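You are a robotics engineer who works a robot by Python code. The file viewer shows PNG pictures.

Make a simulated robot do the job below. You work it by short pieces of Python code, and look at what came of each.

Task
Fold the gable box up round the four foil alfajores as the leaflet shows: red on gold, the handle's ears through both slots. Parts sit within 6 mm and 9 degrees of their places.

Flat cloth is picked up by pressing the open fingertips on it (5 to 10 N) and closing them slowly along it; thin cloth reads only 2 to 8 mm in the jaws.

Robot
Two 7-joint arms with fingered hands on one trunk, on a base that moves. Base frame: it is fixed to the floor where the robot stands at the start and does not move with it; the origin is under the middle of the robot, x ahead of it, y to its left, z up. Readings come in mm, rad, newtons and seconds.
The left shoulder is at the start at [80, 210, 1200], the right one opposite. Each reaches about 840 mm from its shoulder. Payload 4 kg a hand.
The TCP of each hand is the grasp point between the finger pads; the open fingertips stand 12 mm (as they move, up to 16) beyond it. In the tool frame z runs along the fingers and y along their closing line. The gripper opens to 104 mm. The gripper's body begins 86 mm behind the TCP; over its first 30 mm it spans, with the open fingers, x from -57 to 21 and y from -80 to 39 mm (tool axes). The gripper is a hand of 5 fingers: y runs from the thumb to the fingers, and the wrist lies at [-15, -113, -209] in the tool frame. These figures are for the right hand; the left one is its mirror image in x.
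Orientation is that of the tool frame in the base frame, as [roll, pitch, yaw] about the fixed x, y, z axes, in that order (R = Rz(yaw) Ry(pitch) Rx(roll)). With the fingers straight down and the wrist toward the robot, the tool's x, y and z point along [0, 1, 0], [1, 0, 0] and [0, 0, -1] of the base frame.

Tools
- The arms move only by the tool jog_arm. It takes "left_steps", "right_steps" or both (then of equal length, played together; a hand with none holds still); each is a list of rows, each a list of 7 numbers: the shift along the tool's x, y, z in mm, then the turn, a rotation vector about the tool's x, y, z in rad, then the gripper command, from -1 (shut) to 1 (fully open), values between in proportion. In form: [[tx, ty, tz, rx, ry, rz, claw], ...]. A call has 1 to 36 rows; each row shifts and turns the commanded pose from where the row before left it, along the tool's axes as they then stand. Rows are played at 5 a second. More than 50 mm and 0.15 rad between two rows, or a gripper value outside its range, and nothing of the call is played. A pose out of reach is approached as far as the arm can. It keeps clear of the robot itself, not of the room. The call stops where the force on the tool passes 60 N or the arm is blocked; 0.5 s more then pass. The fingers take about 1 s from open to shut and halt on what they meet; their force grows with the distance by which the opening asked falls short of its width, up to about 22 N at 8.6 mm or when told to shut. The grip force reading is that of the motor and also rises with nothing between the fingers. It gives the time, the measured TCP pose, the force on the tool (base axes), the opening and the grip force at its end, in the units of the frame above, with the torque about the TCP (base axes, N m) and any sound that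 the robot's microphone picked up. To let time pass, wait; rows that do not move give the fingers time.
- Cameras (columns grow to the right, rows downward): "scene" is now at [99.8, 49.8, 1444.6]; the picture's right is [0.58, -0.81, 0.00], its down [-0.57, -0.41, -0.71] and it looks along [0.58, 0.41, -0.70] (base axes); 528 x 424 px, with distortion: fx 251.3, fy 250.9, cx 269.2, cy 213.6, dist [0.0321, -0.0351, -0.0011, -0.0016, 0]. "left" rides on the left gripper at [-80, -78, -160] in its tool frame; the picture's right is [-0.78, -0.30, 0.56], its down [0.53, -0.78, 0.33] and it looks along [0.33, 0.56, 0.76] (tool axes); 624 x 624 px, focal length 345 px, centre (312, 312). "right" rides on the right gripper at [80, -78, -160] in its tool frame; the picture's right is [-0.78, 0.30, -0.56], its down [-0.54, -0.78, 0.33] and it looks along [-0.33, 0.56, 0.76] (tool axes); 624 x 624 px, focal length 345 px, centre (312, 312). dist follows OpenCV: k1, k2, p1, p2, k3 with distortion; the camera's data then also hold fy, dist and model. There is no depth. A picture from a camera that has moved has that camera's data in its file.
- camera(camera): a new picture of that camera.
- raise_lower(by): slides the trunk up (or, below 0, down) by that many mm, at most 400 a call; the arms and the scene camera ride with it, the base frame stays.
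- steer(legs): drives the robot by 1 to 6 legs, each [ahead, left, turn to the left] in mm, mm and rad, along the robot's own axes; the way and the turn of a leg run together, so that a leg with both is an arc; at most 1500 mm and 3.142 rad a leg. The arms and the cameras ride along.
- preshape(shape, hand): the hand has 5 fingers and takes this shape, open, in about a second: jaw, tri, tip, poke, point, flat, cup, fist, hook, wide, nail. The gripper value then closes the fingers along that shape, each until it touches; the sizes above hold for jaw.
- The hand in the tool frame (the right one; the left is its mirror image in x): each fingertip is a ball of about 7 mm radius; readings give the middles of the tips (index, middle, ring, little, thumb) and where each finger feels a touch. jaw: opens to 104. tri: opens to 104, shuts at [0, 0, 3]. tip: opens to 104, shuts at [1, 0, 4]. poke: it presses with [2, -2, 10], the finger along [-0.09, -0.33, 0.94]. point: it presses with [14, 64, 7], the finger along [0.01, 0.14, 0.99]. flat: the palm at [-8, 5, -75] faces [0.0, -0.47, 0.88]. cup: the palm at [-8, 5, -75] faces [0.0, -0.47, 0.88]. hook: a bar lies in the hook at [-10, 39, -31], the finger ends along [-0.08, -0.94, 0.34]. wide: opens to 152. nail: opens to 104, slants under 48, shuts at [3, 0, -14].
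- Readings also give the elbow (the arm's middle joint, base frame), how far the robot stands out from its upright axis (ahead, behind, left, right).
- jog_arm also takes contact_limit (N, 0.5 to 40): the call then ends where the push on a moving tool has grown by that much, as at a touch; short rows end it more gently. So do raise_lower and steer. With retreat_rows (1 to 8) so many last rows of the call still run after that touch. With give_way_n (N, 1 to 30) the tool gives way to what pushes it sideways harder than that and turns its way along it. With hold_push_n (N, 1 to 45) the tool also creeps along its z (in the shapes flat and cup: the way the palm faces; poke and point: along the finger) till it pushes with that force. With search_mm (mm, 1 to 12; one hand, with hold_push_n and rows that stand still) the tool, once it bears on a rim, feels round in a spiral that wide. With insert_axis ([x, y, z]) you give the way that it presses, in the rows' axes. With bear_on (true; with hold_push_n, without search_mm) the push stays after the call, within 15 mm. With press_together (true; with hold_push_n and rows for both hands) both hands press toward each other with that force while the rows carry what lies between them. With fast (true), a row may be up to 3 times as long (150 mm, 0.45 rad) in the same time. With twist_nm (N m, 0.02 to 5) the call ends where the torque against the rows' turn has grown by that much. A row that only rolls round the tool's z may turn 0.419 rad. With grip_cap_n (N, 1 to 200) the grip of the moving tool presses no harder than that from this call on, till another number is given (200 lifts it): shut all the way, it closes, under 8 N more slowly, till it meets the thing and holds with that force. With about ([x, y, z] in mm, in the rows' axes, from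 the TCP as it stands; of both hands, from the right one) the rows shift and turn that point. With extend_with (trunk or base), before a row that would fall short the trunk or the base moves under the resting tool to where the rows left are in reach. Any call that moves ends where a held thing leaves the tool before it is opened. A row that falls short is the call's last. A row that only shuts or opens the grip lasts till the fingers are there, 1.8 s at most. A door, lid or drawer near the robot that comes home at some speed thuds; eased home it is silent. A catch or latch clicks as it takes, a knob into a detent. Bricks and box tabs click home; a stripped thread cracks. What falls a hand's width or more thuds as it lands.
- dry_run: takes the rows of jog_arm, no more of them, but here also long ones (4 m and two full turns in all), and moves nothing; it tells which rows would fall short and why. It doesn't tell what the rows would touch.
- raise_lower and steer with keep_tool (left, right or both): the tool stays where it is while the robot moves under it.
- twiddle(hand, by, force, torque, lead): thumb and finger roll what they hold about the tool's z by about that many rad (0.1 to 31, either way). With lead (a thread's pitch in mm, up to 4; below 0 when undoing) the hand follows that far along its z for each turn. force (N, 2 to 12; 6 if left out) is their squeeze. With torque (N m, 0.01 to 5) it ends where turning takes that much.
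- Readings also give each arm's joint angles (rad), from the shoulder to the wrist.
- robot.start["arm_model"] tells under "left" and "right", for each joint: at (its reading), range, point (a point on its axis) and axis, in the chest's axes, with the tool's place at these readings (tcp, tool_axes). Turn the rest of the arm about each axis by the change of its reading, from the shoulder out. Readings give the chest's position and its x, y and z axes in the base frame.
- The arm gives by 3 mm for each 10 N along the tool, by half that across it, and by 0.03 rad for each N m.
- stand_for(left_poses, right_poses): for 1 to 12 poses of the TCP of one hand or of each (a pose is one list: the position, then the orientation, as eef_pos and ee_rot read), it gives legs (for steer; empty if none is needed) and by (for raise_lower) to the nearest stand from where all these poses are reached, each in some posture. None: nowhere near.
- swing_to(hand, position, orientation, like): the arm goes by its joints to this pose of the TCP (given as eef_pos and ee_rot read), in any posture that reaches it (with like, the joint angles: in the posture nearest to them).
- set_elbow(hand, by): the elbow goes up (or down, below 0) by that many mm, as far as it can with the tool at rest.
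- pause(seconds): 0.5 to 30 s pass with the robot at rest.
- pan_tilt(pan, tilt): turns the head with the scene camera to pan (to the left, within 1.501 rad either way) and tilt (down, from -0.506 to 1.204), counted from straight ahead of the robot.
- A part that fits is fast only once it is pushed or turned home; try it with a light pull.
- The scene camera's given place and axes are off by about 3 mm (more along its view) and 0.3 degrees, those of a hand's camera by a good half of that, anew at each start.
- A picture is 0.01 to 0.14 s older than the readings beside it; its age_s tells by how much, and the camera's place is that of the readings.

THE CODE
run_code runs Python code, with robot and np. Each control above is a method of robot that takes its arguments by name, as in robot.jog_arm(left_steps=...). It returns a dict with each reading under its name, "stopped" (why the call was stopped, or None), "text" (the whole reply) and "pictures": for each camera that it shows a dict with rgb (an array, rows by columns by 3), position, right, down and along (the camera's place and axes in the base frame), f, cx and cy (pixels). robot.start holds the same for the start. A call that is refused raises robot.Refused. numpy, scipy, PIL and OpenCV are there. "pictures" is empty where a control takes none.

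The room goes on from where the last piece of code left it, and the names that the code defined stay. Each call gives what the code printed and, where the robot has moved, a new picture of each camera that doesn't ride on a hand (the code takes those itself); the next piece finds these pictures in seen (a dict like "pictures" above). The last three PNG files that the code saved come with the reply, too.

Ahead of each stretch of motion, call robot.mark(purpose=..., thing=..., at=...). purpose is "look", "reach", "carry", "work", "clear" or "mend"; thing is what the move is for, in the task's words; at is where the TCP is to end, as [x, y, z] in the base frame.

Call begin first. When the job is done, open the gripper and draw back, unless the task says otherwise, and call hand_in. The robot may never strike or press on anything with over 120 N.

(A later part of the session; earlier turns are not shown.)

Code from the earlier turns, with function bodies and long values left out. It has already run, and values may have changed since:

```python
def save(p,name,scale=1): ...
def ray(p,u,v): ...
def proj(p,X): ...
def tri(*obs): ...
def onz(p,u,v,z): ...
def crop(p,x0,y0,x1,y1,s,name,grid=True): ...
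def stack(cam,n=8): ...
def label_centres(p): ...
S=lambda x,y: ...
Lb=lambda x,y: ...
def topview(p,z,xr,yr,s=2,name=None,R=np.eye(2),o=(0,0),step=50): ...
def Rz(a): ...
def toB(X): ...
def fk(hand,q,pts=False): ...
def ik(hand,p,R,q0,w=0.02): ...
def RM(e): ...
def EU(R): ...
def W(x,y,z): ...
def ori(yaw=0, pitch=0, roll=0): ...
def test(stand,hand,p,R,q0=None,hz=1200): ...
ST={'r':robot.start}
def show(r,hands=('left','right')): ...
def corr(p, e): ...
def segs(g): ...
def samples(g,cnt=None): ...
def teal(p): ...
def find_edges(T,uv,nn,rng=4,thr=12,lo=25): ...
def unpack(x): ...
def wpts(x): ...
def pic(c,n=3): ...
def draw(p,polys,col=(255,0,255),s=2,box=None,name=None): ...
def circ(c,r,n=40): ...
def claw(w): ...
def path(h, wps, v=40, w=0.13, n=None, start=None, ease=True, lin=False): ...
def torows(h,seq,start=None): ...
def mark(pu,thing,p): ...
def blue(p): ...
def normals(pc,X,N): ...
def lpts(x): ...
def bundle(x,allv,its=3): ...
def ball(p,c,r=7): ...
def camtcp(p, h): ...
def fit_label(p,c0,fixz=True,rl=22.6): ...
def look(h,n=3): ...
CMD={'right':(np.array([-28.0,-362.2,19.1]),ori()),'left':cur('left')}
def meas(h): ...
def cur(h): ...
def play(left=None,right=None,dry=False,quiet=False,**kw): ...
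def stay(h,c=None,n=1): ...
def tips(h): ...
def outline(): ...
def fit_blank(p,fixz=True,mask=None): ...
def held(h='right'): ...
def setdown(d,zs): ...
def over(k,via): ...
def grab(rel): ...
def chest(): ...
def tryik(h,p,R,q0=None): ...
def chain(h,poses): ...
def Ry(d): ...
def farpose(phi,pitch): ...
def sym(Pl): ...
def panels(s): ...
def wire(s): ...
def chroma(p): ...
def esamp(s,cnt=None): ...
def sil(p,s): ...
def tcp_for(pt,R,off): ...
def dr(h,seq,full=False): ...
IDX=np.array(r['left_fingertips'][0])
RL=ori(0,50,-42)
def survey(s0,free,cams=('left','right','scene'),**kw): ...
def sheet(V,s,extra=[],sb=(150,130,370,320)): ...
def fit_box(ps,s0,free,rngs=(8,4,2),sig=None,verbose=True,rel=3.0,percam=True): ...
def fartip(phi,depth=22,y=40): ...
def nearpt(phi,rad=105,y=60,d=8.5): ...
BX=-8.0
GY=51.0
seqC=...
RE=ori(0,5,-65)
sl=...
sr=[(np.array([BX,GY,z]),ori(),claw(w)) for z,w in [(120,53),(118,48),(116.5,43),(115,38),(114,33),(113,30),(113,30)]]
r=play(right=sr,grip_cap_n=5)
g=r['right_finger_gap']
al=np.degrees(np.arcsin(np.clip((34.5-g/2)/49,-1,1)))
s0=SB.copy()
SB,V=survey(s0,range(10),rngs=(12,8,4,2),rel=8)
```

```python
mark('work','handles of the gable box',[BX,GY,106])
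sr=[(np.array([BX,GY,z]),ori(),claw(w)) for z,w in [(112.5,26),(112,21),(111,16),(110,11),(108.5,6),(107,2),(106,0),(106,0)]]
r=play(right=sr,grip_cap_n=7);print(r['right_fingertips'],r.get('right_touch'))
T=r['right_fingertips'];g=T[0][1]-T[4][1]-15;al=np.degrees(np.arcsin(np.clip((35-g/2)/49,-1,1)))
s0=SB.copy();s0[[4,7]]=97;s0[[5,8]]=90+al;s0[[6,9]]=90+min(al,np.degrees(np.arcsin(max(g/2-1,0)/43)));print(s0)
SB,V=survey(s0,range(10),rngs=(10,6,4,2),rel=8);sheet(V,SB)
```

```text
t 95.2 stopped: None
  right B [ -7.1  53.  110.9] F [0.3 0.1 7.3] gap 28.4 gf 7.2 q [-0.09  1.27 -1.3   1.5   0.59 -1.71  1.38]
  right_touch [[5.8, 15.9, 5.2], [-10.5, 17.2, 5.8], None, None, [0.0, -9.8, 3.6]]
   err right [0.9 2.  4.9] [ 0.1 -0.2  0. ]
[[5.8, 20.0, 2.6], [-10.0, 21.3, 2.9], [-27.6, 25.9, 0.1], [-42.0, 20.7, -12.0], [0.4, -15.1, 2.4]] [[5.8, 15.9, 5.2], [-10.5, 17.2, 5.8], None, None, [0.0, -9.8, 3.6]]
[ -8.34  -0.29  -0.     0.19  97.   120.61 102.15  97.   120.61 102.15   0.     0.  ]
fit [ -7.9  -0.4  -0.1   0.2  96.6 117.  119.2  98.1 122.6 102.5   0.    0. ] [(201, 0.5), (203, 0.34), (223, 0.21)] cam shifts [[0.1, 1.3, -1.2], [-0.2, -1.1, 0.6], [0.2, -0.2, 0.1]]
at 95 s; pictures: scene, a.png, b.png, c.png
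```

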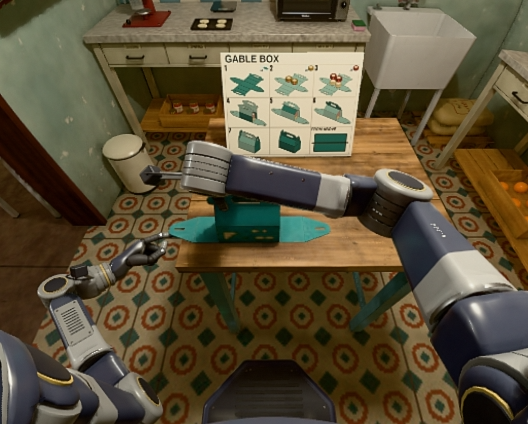

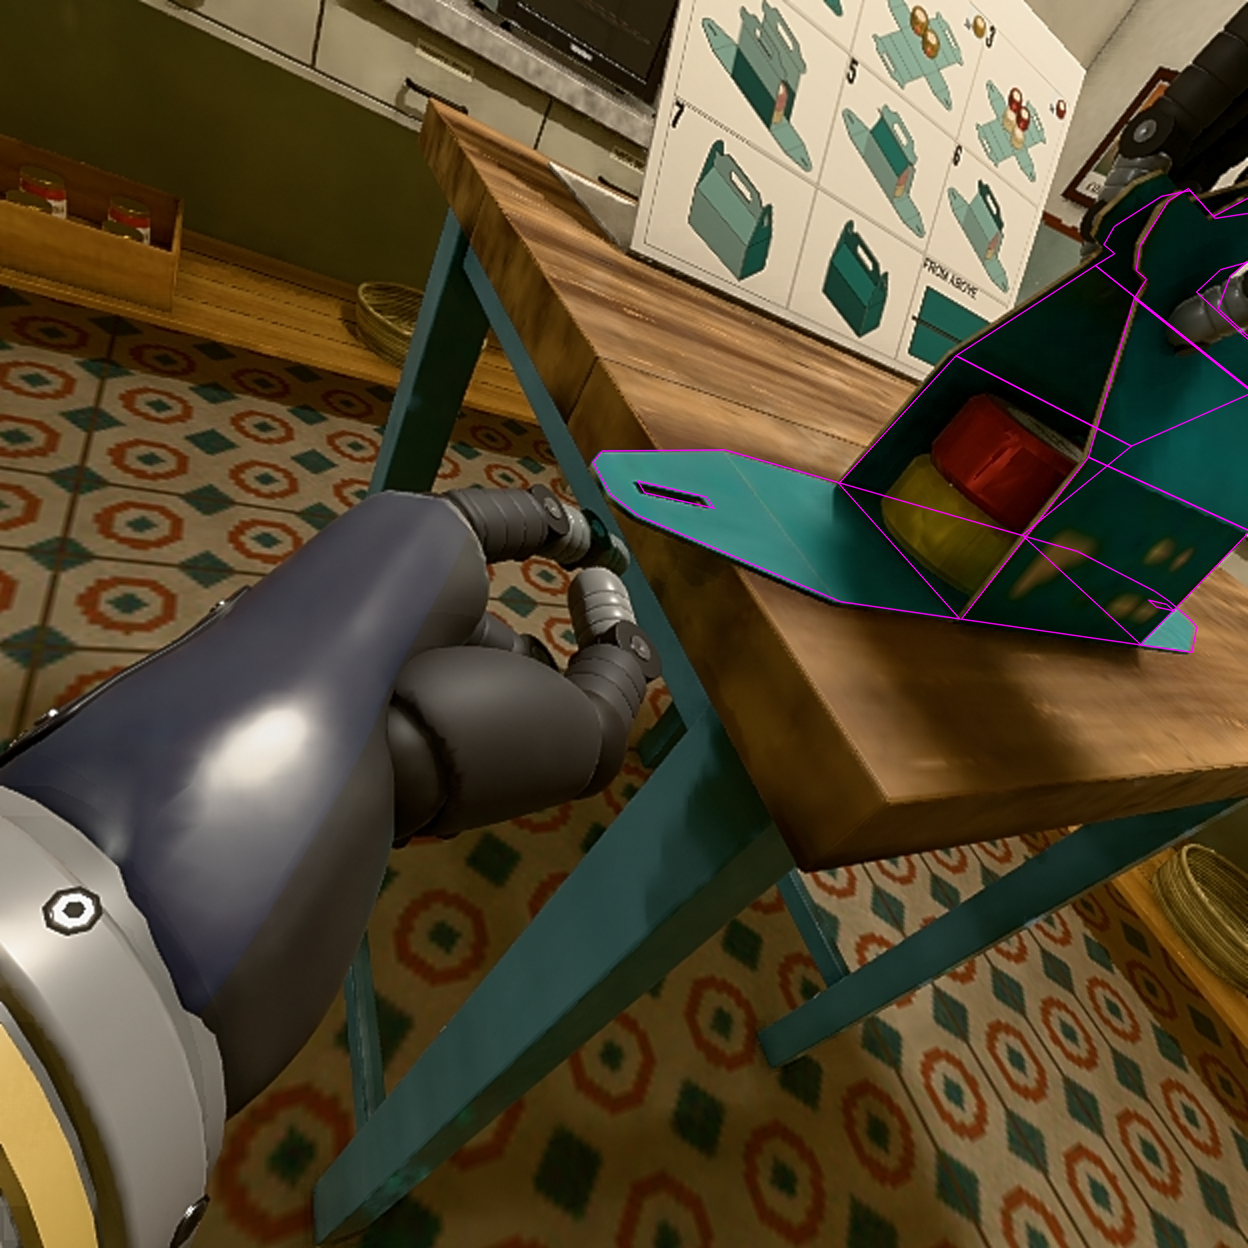

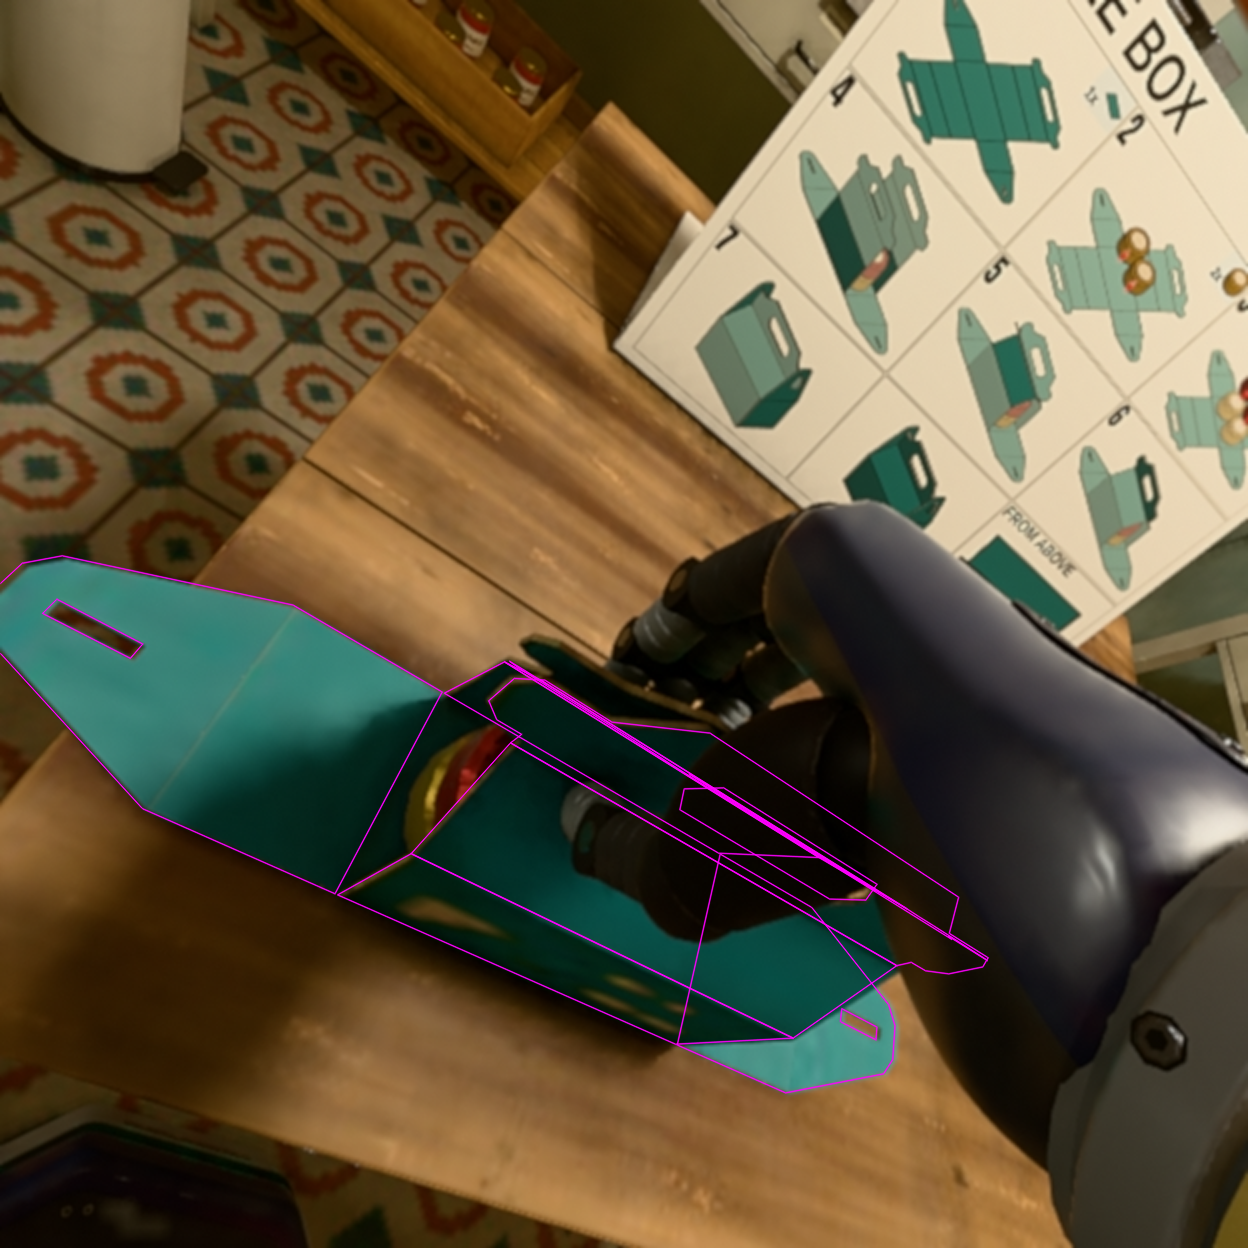

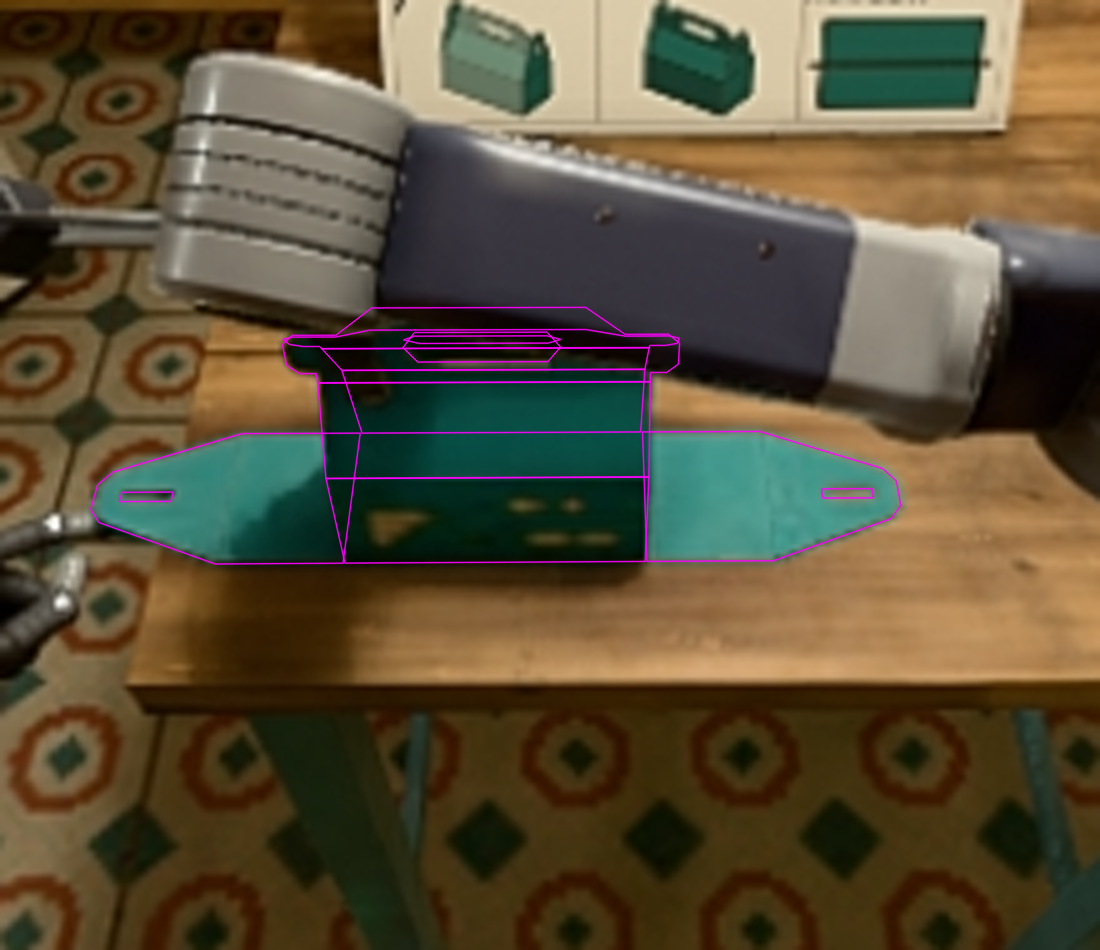

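```python
CMD['right']=(np.array([BX,GY+0.5,106.5]),ori())
r=play(right=stay('right',-1.0),grip_cap_n=12);print(r['right_fingertips'],r.get('right_touch'),r.get('right_mean force'))
def guess(r):
    T=r['right_fingertips'];g=T[0][1]-T[4][1]-15;al=np.degrees(np.arcsin(np.clip((35-g/2)/49,-1,1)))
    s0=SB.copy();s0[[4,7]]=97;s0[[5,8]]=90+al;s0[[6,9]]=90+min(al,np.degrees(np.arcsin(max(g/2-1,0)/43)));return s0
s0=guess(r);print(s0)
SB,V=survey(s0,range(10),rngs=(6,4,2),rel=5);sheet(V,SB)
```

```text
t 95.9 stopped: None
  right B [ -7.9  52.1 108.2] F [-1.1 -0.4  5.2] gap 24.5 gf 11.9 q [-0.09  1.27 -1.31  1.49  0.59 -1.71  1.38]
  right_touch [[6.3, 14.8, 5.1], [-12.9, 15.8, 8.3], None, None, [0.9, -6.5, 3.0]]
   err right [0.1 0.6 1.7] [ 0.1 -0.1  0. ]
[[5.8, 18.1, 3.6], [-11.1, 18.6, 3.1], [-26.9, 22.9, -0.4], [-42.0, 20.7, -12.0], [0.6, -12.5, 0.7]] [[6.3, 14.8, 5.1], [-12.9, 15.8, 8.3], None, None, [0.9, -6.5, 3.0]] [0.24, 0.44, 6.88]
[ -7.86  -0.42  -0.09   0.18  97.   123.72  99.1   97.   123.72  99.1    0.     0.  ]
fit [ -8.3  -0.4  -0.1   0.2  97.  124.2  96.8  98.8 126.9  99.5   0.    0. ] [(185, 0.51), (198, 0.29), (253, 0.24)] cam shifts [[0.3, 1.6, -0.8], [-1.0, -1.1, 0.6], [0.6, -0.5, 0.1]]
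at 97 s; pictures: scene, a.png, b.png, c.png
```

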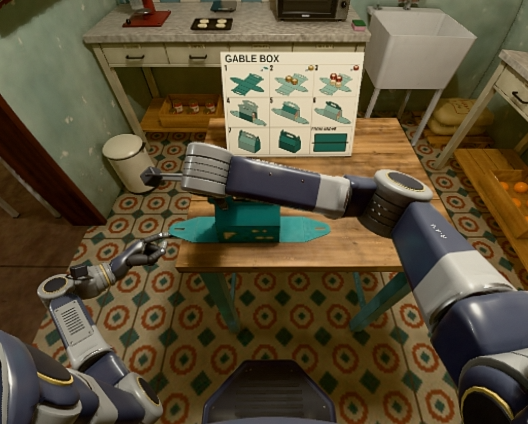

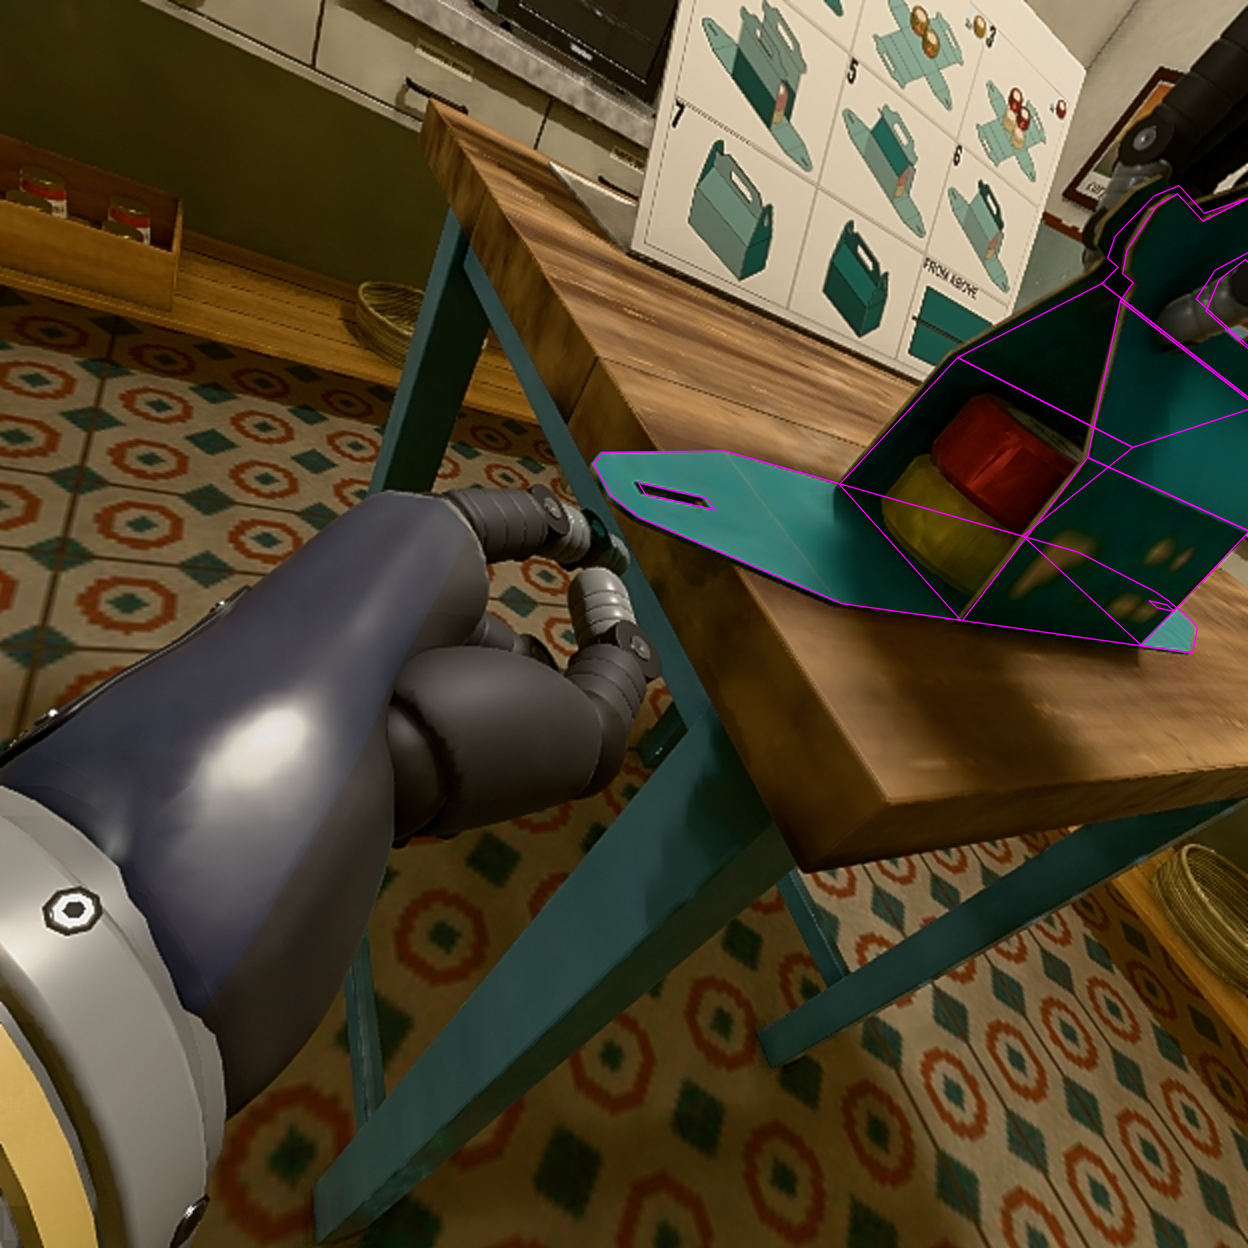

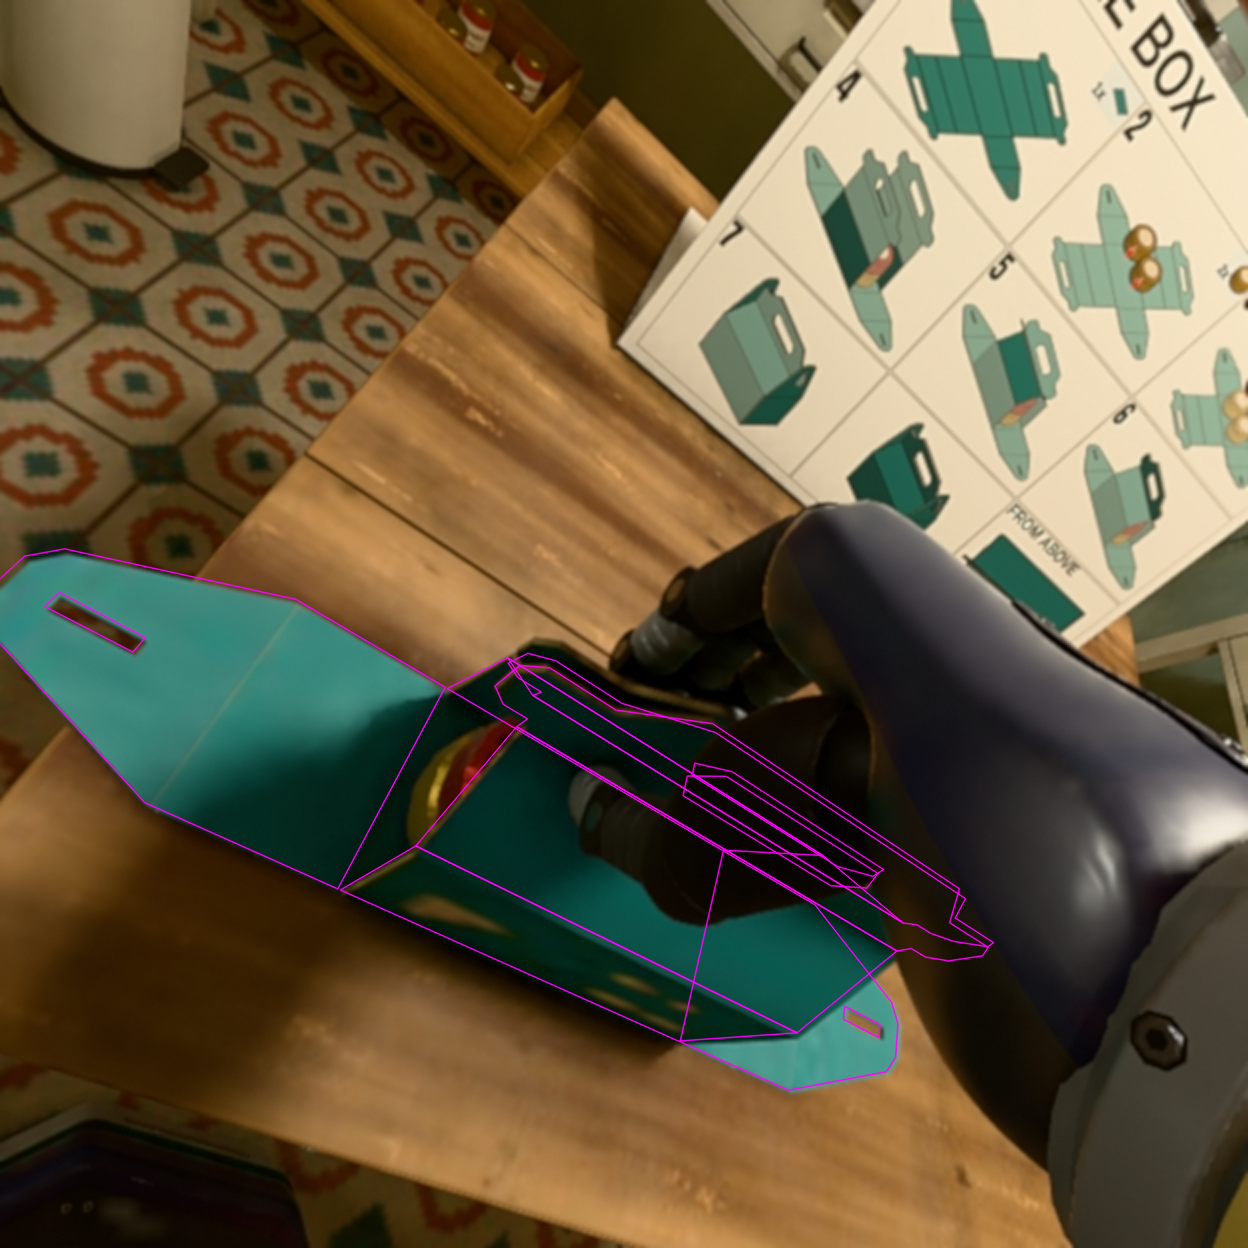

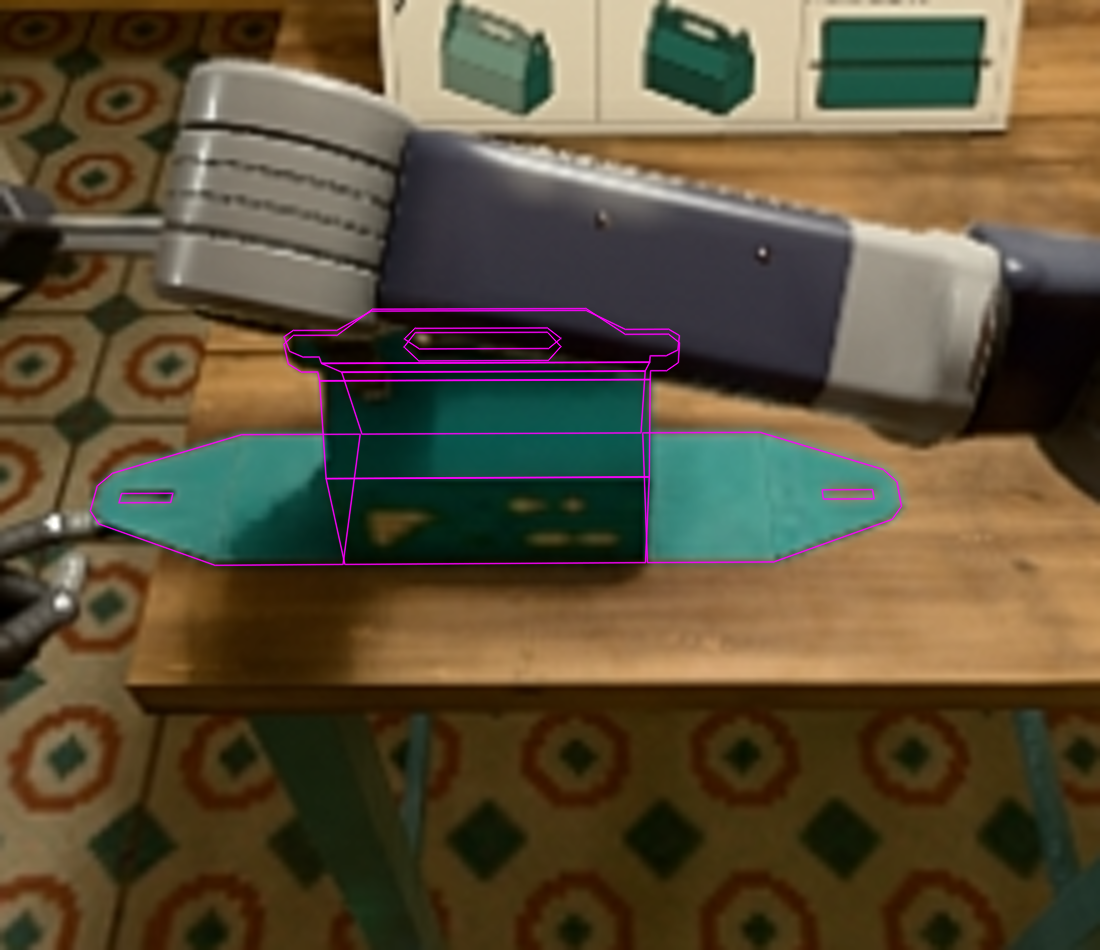

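```python
CMD['right']=(np.array([BX,GY+0.5,106.5]),ori())
sr=[(np.array([BX-1.5*k/8,GY+0.5,106.5-3.5*k/8]),ori(),-1.) for k in range(1,9)]
r=play(right=sr+sr[-1:]*2,grip_cap_n=14);CMD['right']=sr[-1][:2];print(r['right_fingertips'],r.get('right_touch'),r.get('right_mean force'))
s0=guess(r);print(s0)
SB,V=survey(s0,range(10),rngs=(6,4,2),rel=5)
draw(V['left'],[],s=5,box=(400,60,624,330),name='a.png');draw(V['right'],[],s=4,box=(160,260,520,560),name='b.png');
```

```text
t 99.1 stopped: None
  right B [ -9.   51.5 103.6] F [-0.  -0.9  1. ] gap 11.8 gf 13.9 q [-0.09  1.26 -1.31  1.5   0.58 -1.71  1.39]
  right_touch [[8.1, 7.3, 5.8], [-10.8, 8.1, 7.0], None, [-43.9, 12.3, -22.9], [-0.1, 0.0, 1.9]]
   err right [ 0.5 -0.   0.6] [ 0.1 -0.   0. ]
[[5.3, 10.3, 1.2], [-9.7, 10.7, 1.4], [-27.6, 22.4, -0.7], [-41.6, 11.9, -12.9], [0.1, -4.6, 0.2]] [[8.1, 7.3, 5.8], [-10.8, 8.1, 7.0], None, [-43.9, 12.3, -22.9], [-0.1, 0.0, 1.9]] [0.6, 0.14, 1.07]
[ -8.34  -0.39  -0.12   0.21  97.   135.67  90.    97.   135.67  90.     0.     0.  ]
fit [ -8.4  -1.8   0.    0.3  95.4 135.   89.2  98.7 134.2  87.6   0.    0. ] [(190, 0.46), (189, 0.3), (284, 0.26)] cam shifts [[0.3, 0.3, -1.6], [-0.6, -0.4, 2.0], [0.2, 0.1, 0.4]]
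at 99 s; pictures: scene, a.png, b.png
```

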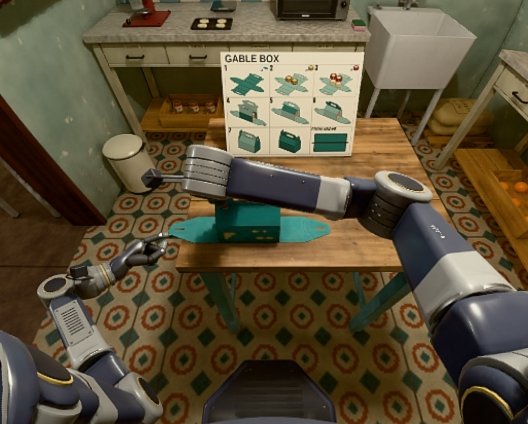

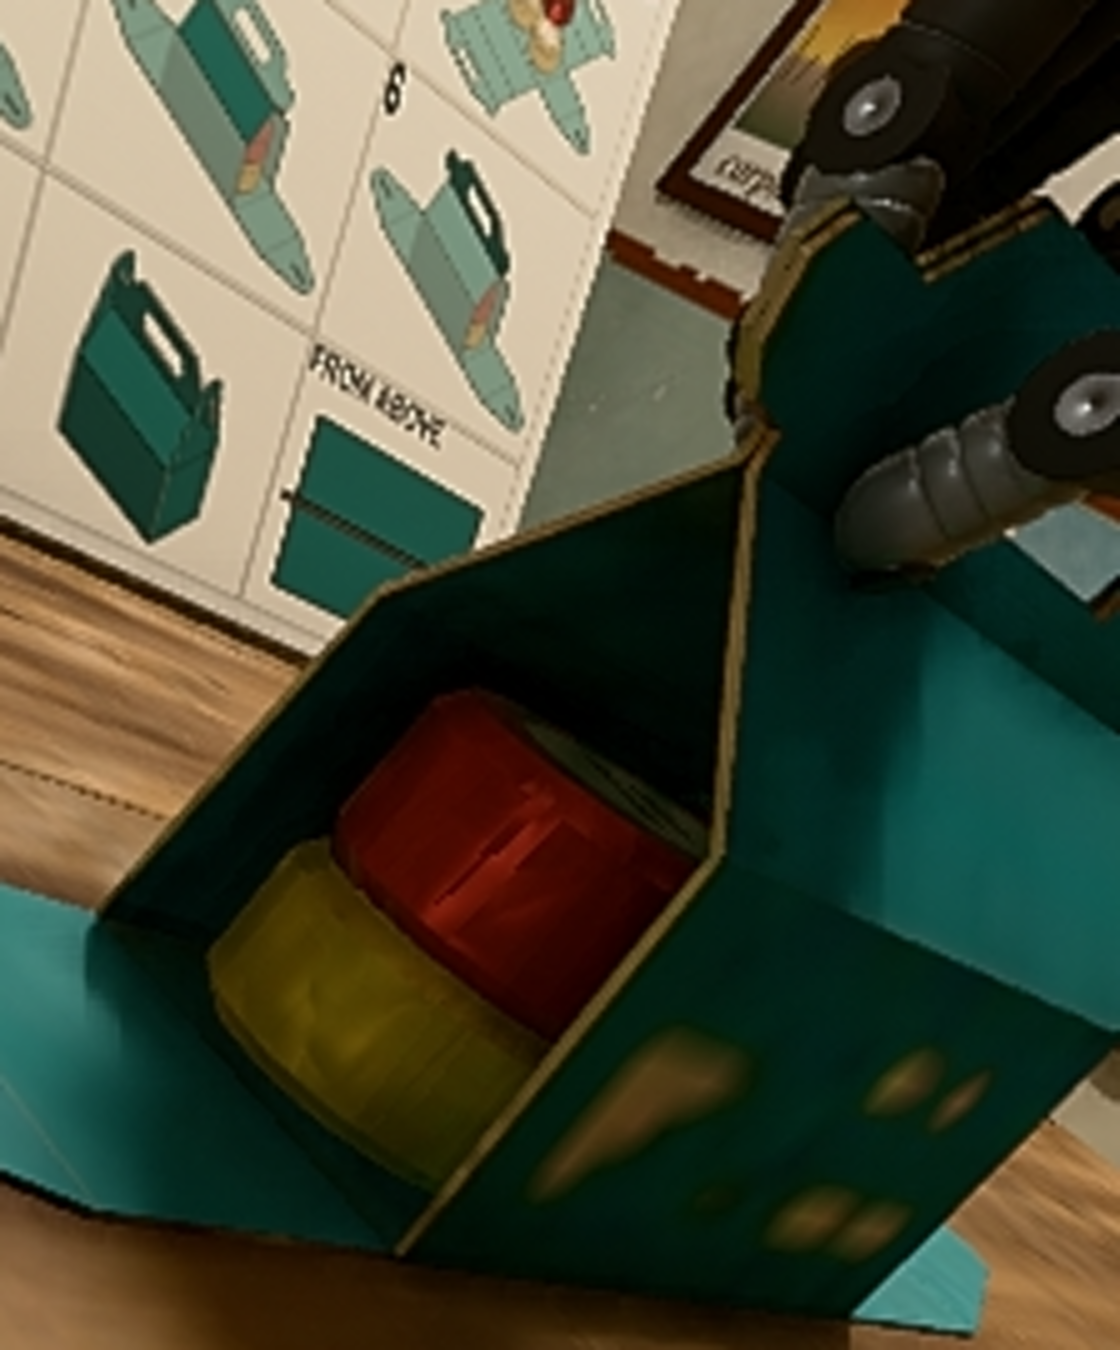

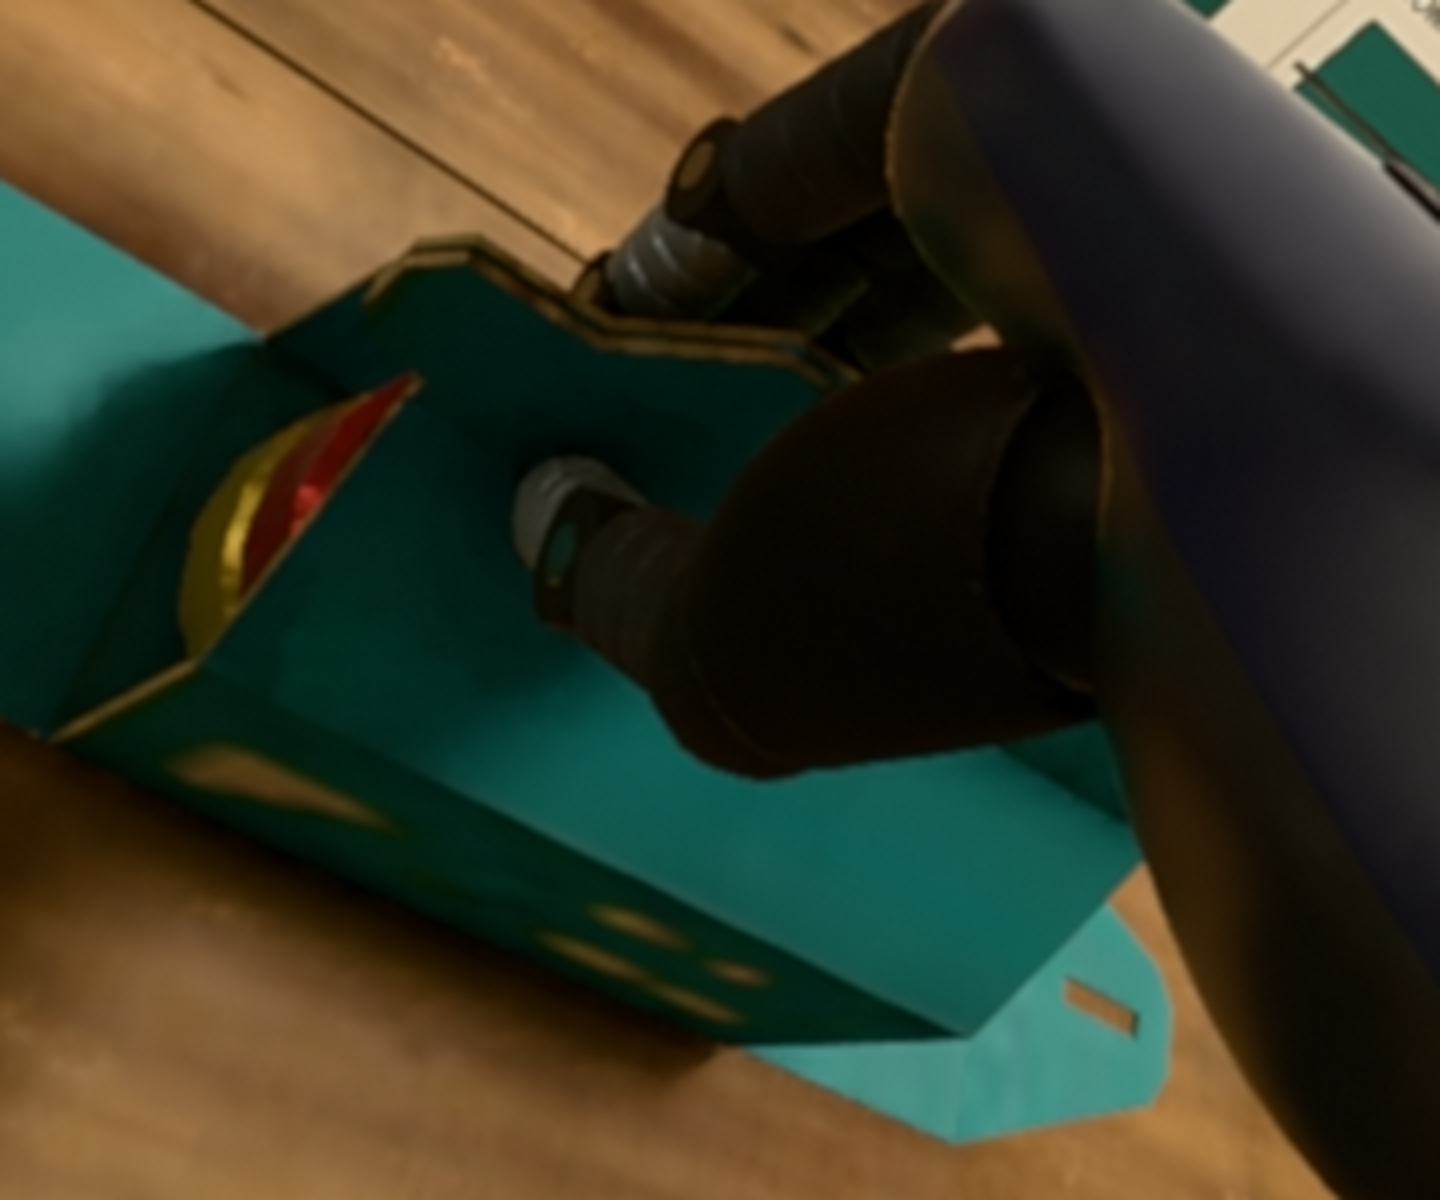

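```python
def endpt(phi,rad,x=-17,d=8.5,y0=79.0):
    f=np.radians(phi);return np.array([x,y0+rad*np.cos(f)+d*np.sin(f),-3+rad*np.sin(f)-d*np.cos(f)])
IDX=np.array(ST['r']['left_fingertips'][0]);print(IDX)
ph=[-7,-6,-4,-2,1,5,10,16,22,30,38,46,53,60,65,68,70];rd=[123]*9+[122,117,109,102,95,91,89,88]
sl=[(tcp_for(endpt(f,r_,x=max(-17,-12-1.5*i)),RE,IDX),RE,1.) for i,(f,r_) in enumerate(zip(ph,rd))]
p0=cur('right')[0]
sr=[(p0+np.array([-1.8,0,-8])*k/8,ori(),-1.) for k in range(1,9)]
play(left=sl,right=sr,dry=True)
mark('work','left end wall of the gable box',sl[-1][0])
r=play(left=sl,right=sr);CMD['right']=sr[-1][:2];print(r['right_fingertips'],r.get('right_touch'),r.get('left_touch'),tips('left')[[0,4]])
s0=SB.copy();s0[4:11]=[91,146,90,91,146,90,70]
SB,V=survey(s0,range(11),rngs=(10,6,4,2),rel=5);sheet(V,SB)
```

```text
[-13.8  63.   -0.5]
every row is in reach
left fingertips at the last pose, as now bent (base frame): [[452.0, 657.0, 942.0], [366.0, 693.0, 938.0], [361.0, 703.0, 926.0], [359.0, 710.0, 917.0], [414.0, 667.0, 953.0]]
right fingertips at the last pose, as now bent (base frame): [[488.0, 606.0, 957.0], [494.0, 591.0, 957.0], [510.0, 579.0, 960.0], [505.0, 561.0, 972.0], [475.0, 595.0, 958.0]]
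t 102.8 stopped: None
  left B [-80.4 122.5  58.6] F [ 0.   0.6 -0.7] gap 96.0 gf 0.0 q [ 0.99 -0.02 -0.33  1.81  1.28 -1.58 -0.12]
  right B [-10.2  51.3 100.6] F [-0.6  0.1 10.7] gap 10.7 gf 5.3 q [-0.08  1.26 -1.33  1.5   0.58 -1.7   1.4 ]
  left_touch [[-18.0, 67.6, 5.1], None, None, None, None]
  right_touch [[6.5, 6.6, 8.3], [-14.0, 10.2, 10.0], None, [-44.4, 11.6, -23.1], [-2.3, -2.3, 5.8]]
   err left [-1.7 -0.   0. ] [-0.3  0.   0.1]
   err right [ 1.1 -0.2  5.6] [ 0.1 -0.1  0.1]
[[6.2, 11.3, 3.2], [-10.6, 11.5, 1.5], [-27.5, 23.8, 0.1], [-43.0, 11.3, -12.7], [0.3, -5.7, 1.5]] [[6.5, 6.6, 8.3], [-14.0, 10.2, 10.0], None, [-44.4, 11.6, -23.1], [-2.3, -2.3, 5.8]] [[-18.0, 67.6, 5.1], None, None, None, None] [[-18.66 117.43  76.34]
 [-51.95 139.65  88.28]]
fit [ -8.8  -2.5  -0.4   0.5  91.6 142.1  79.8  92.6 140.5 105.5  68.9   0. ] [(230, 0.3), (197, 0.31), (221, 0.44)] cam shifts [[-1.1, 1.7, 0.2], [0.1, -1.2, -1.1], [0.9, -0.6, -1.5]]
at 103 s; pictures: scene, a.png, b.png, c.png
```

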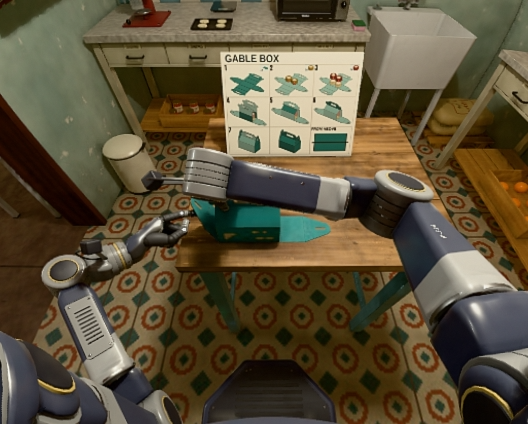

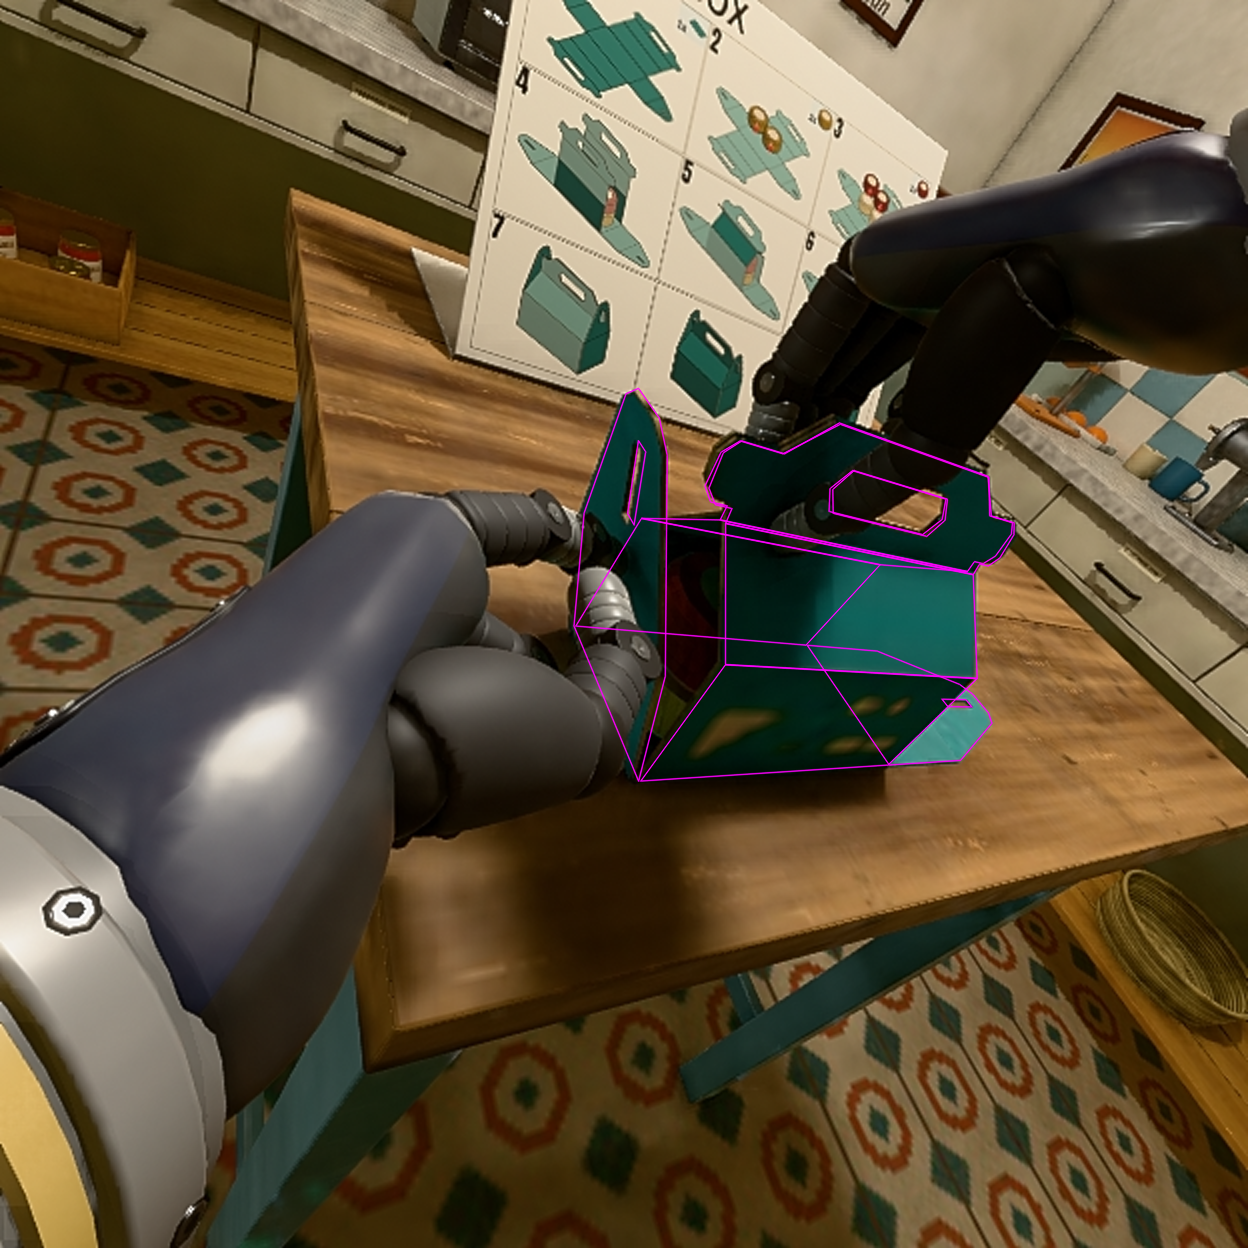

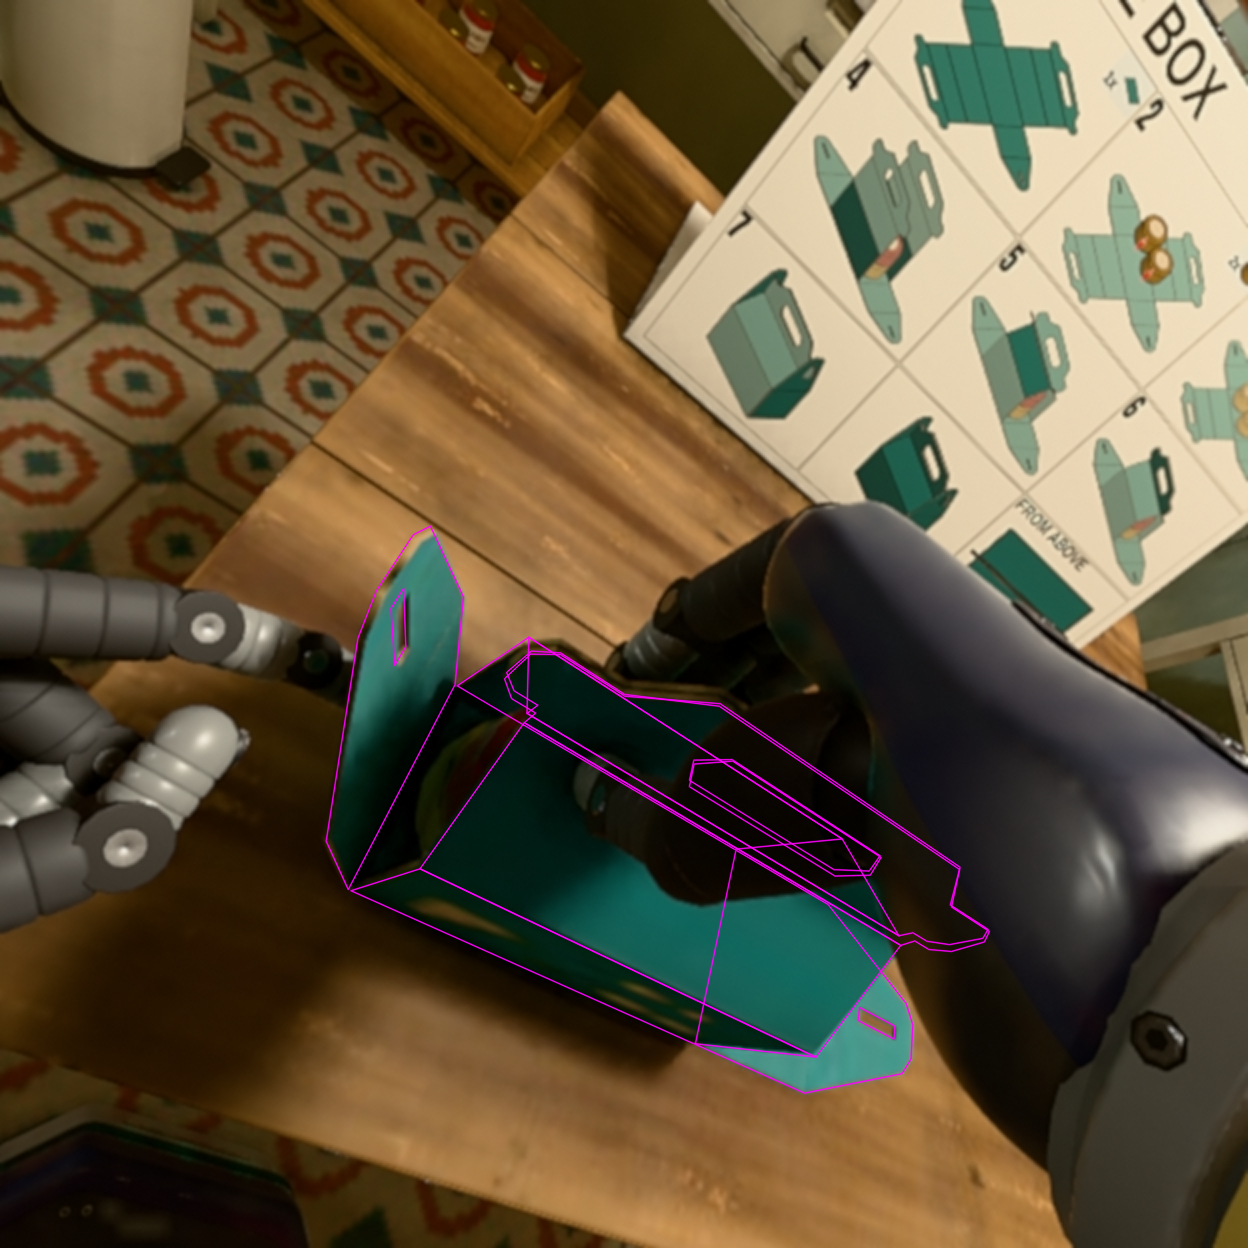

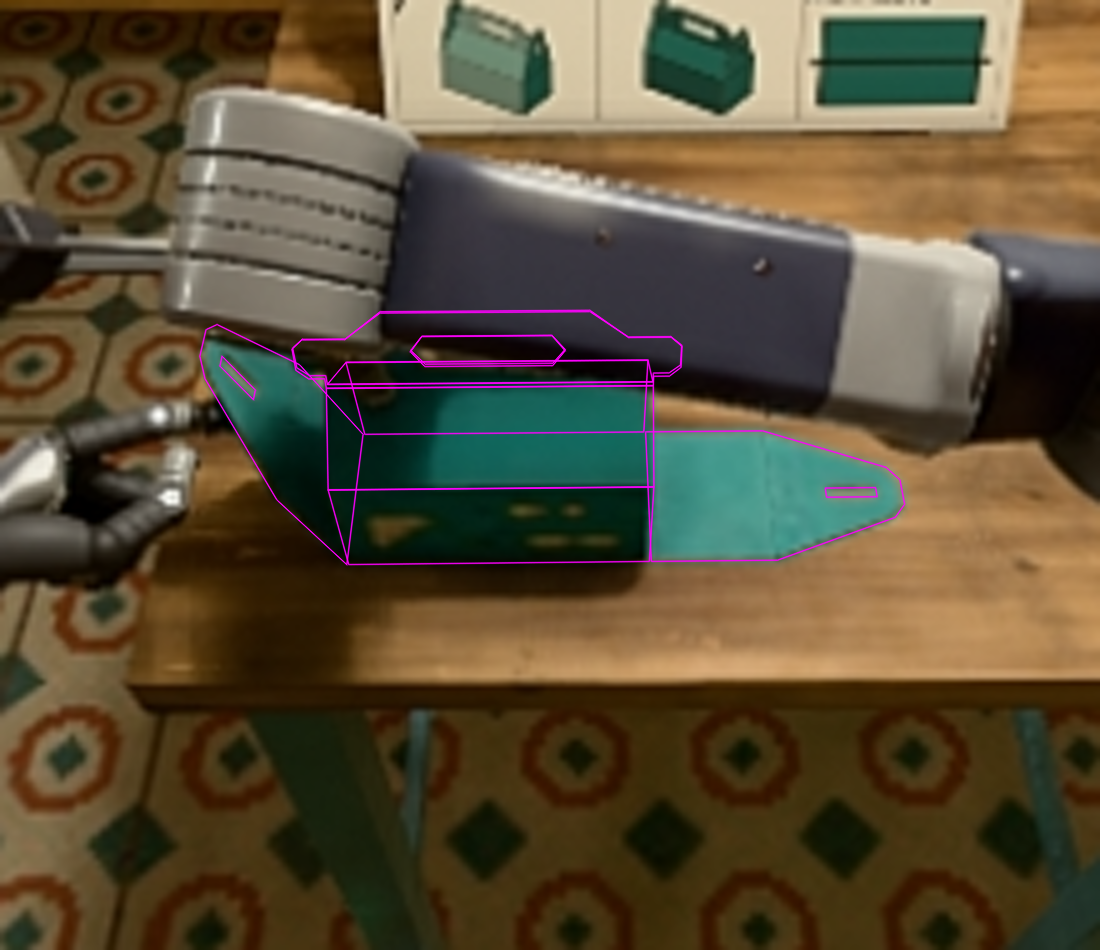

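```python
def bright(p,g=0.6):
    q=dict(p);q['rgb']=(255*(p['rgb']/255.)**g).astype(np.uint8);return q
V={c:look(c,8)[0] for c in ('left','right')}
crop(bright(V['left']),280,180,440,400,6,'a.png');crop(bright(V['right']),150,250,390,460,6,'b.png')
```

```text
at 103 s; pictures: a.png, b.png
```

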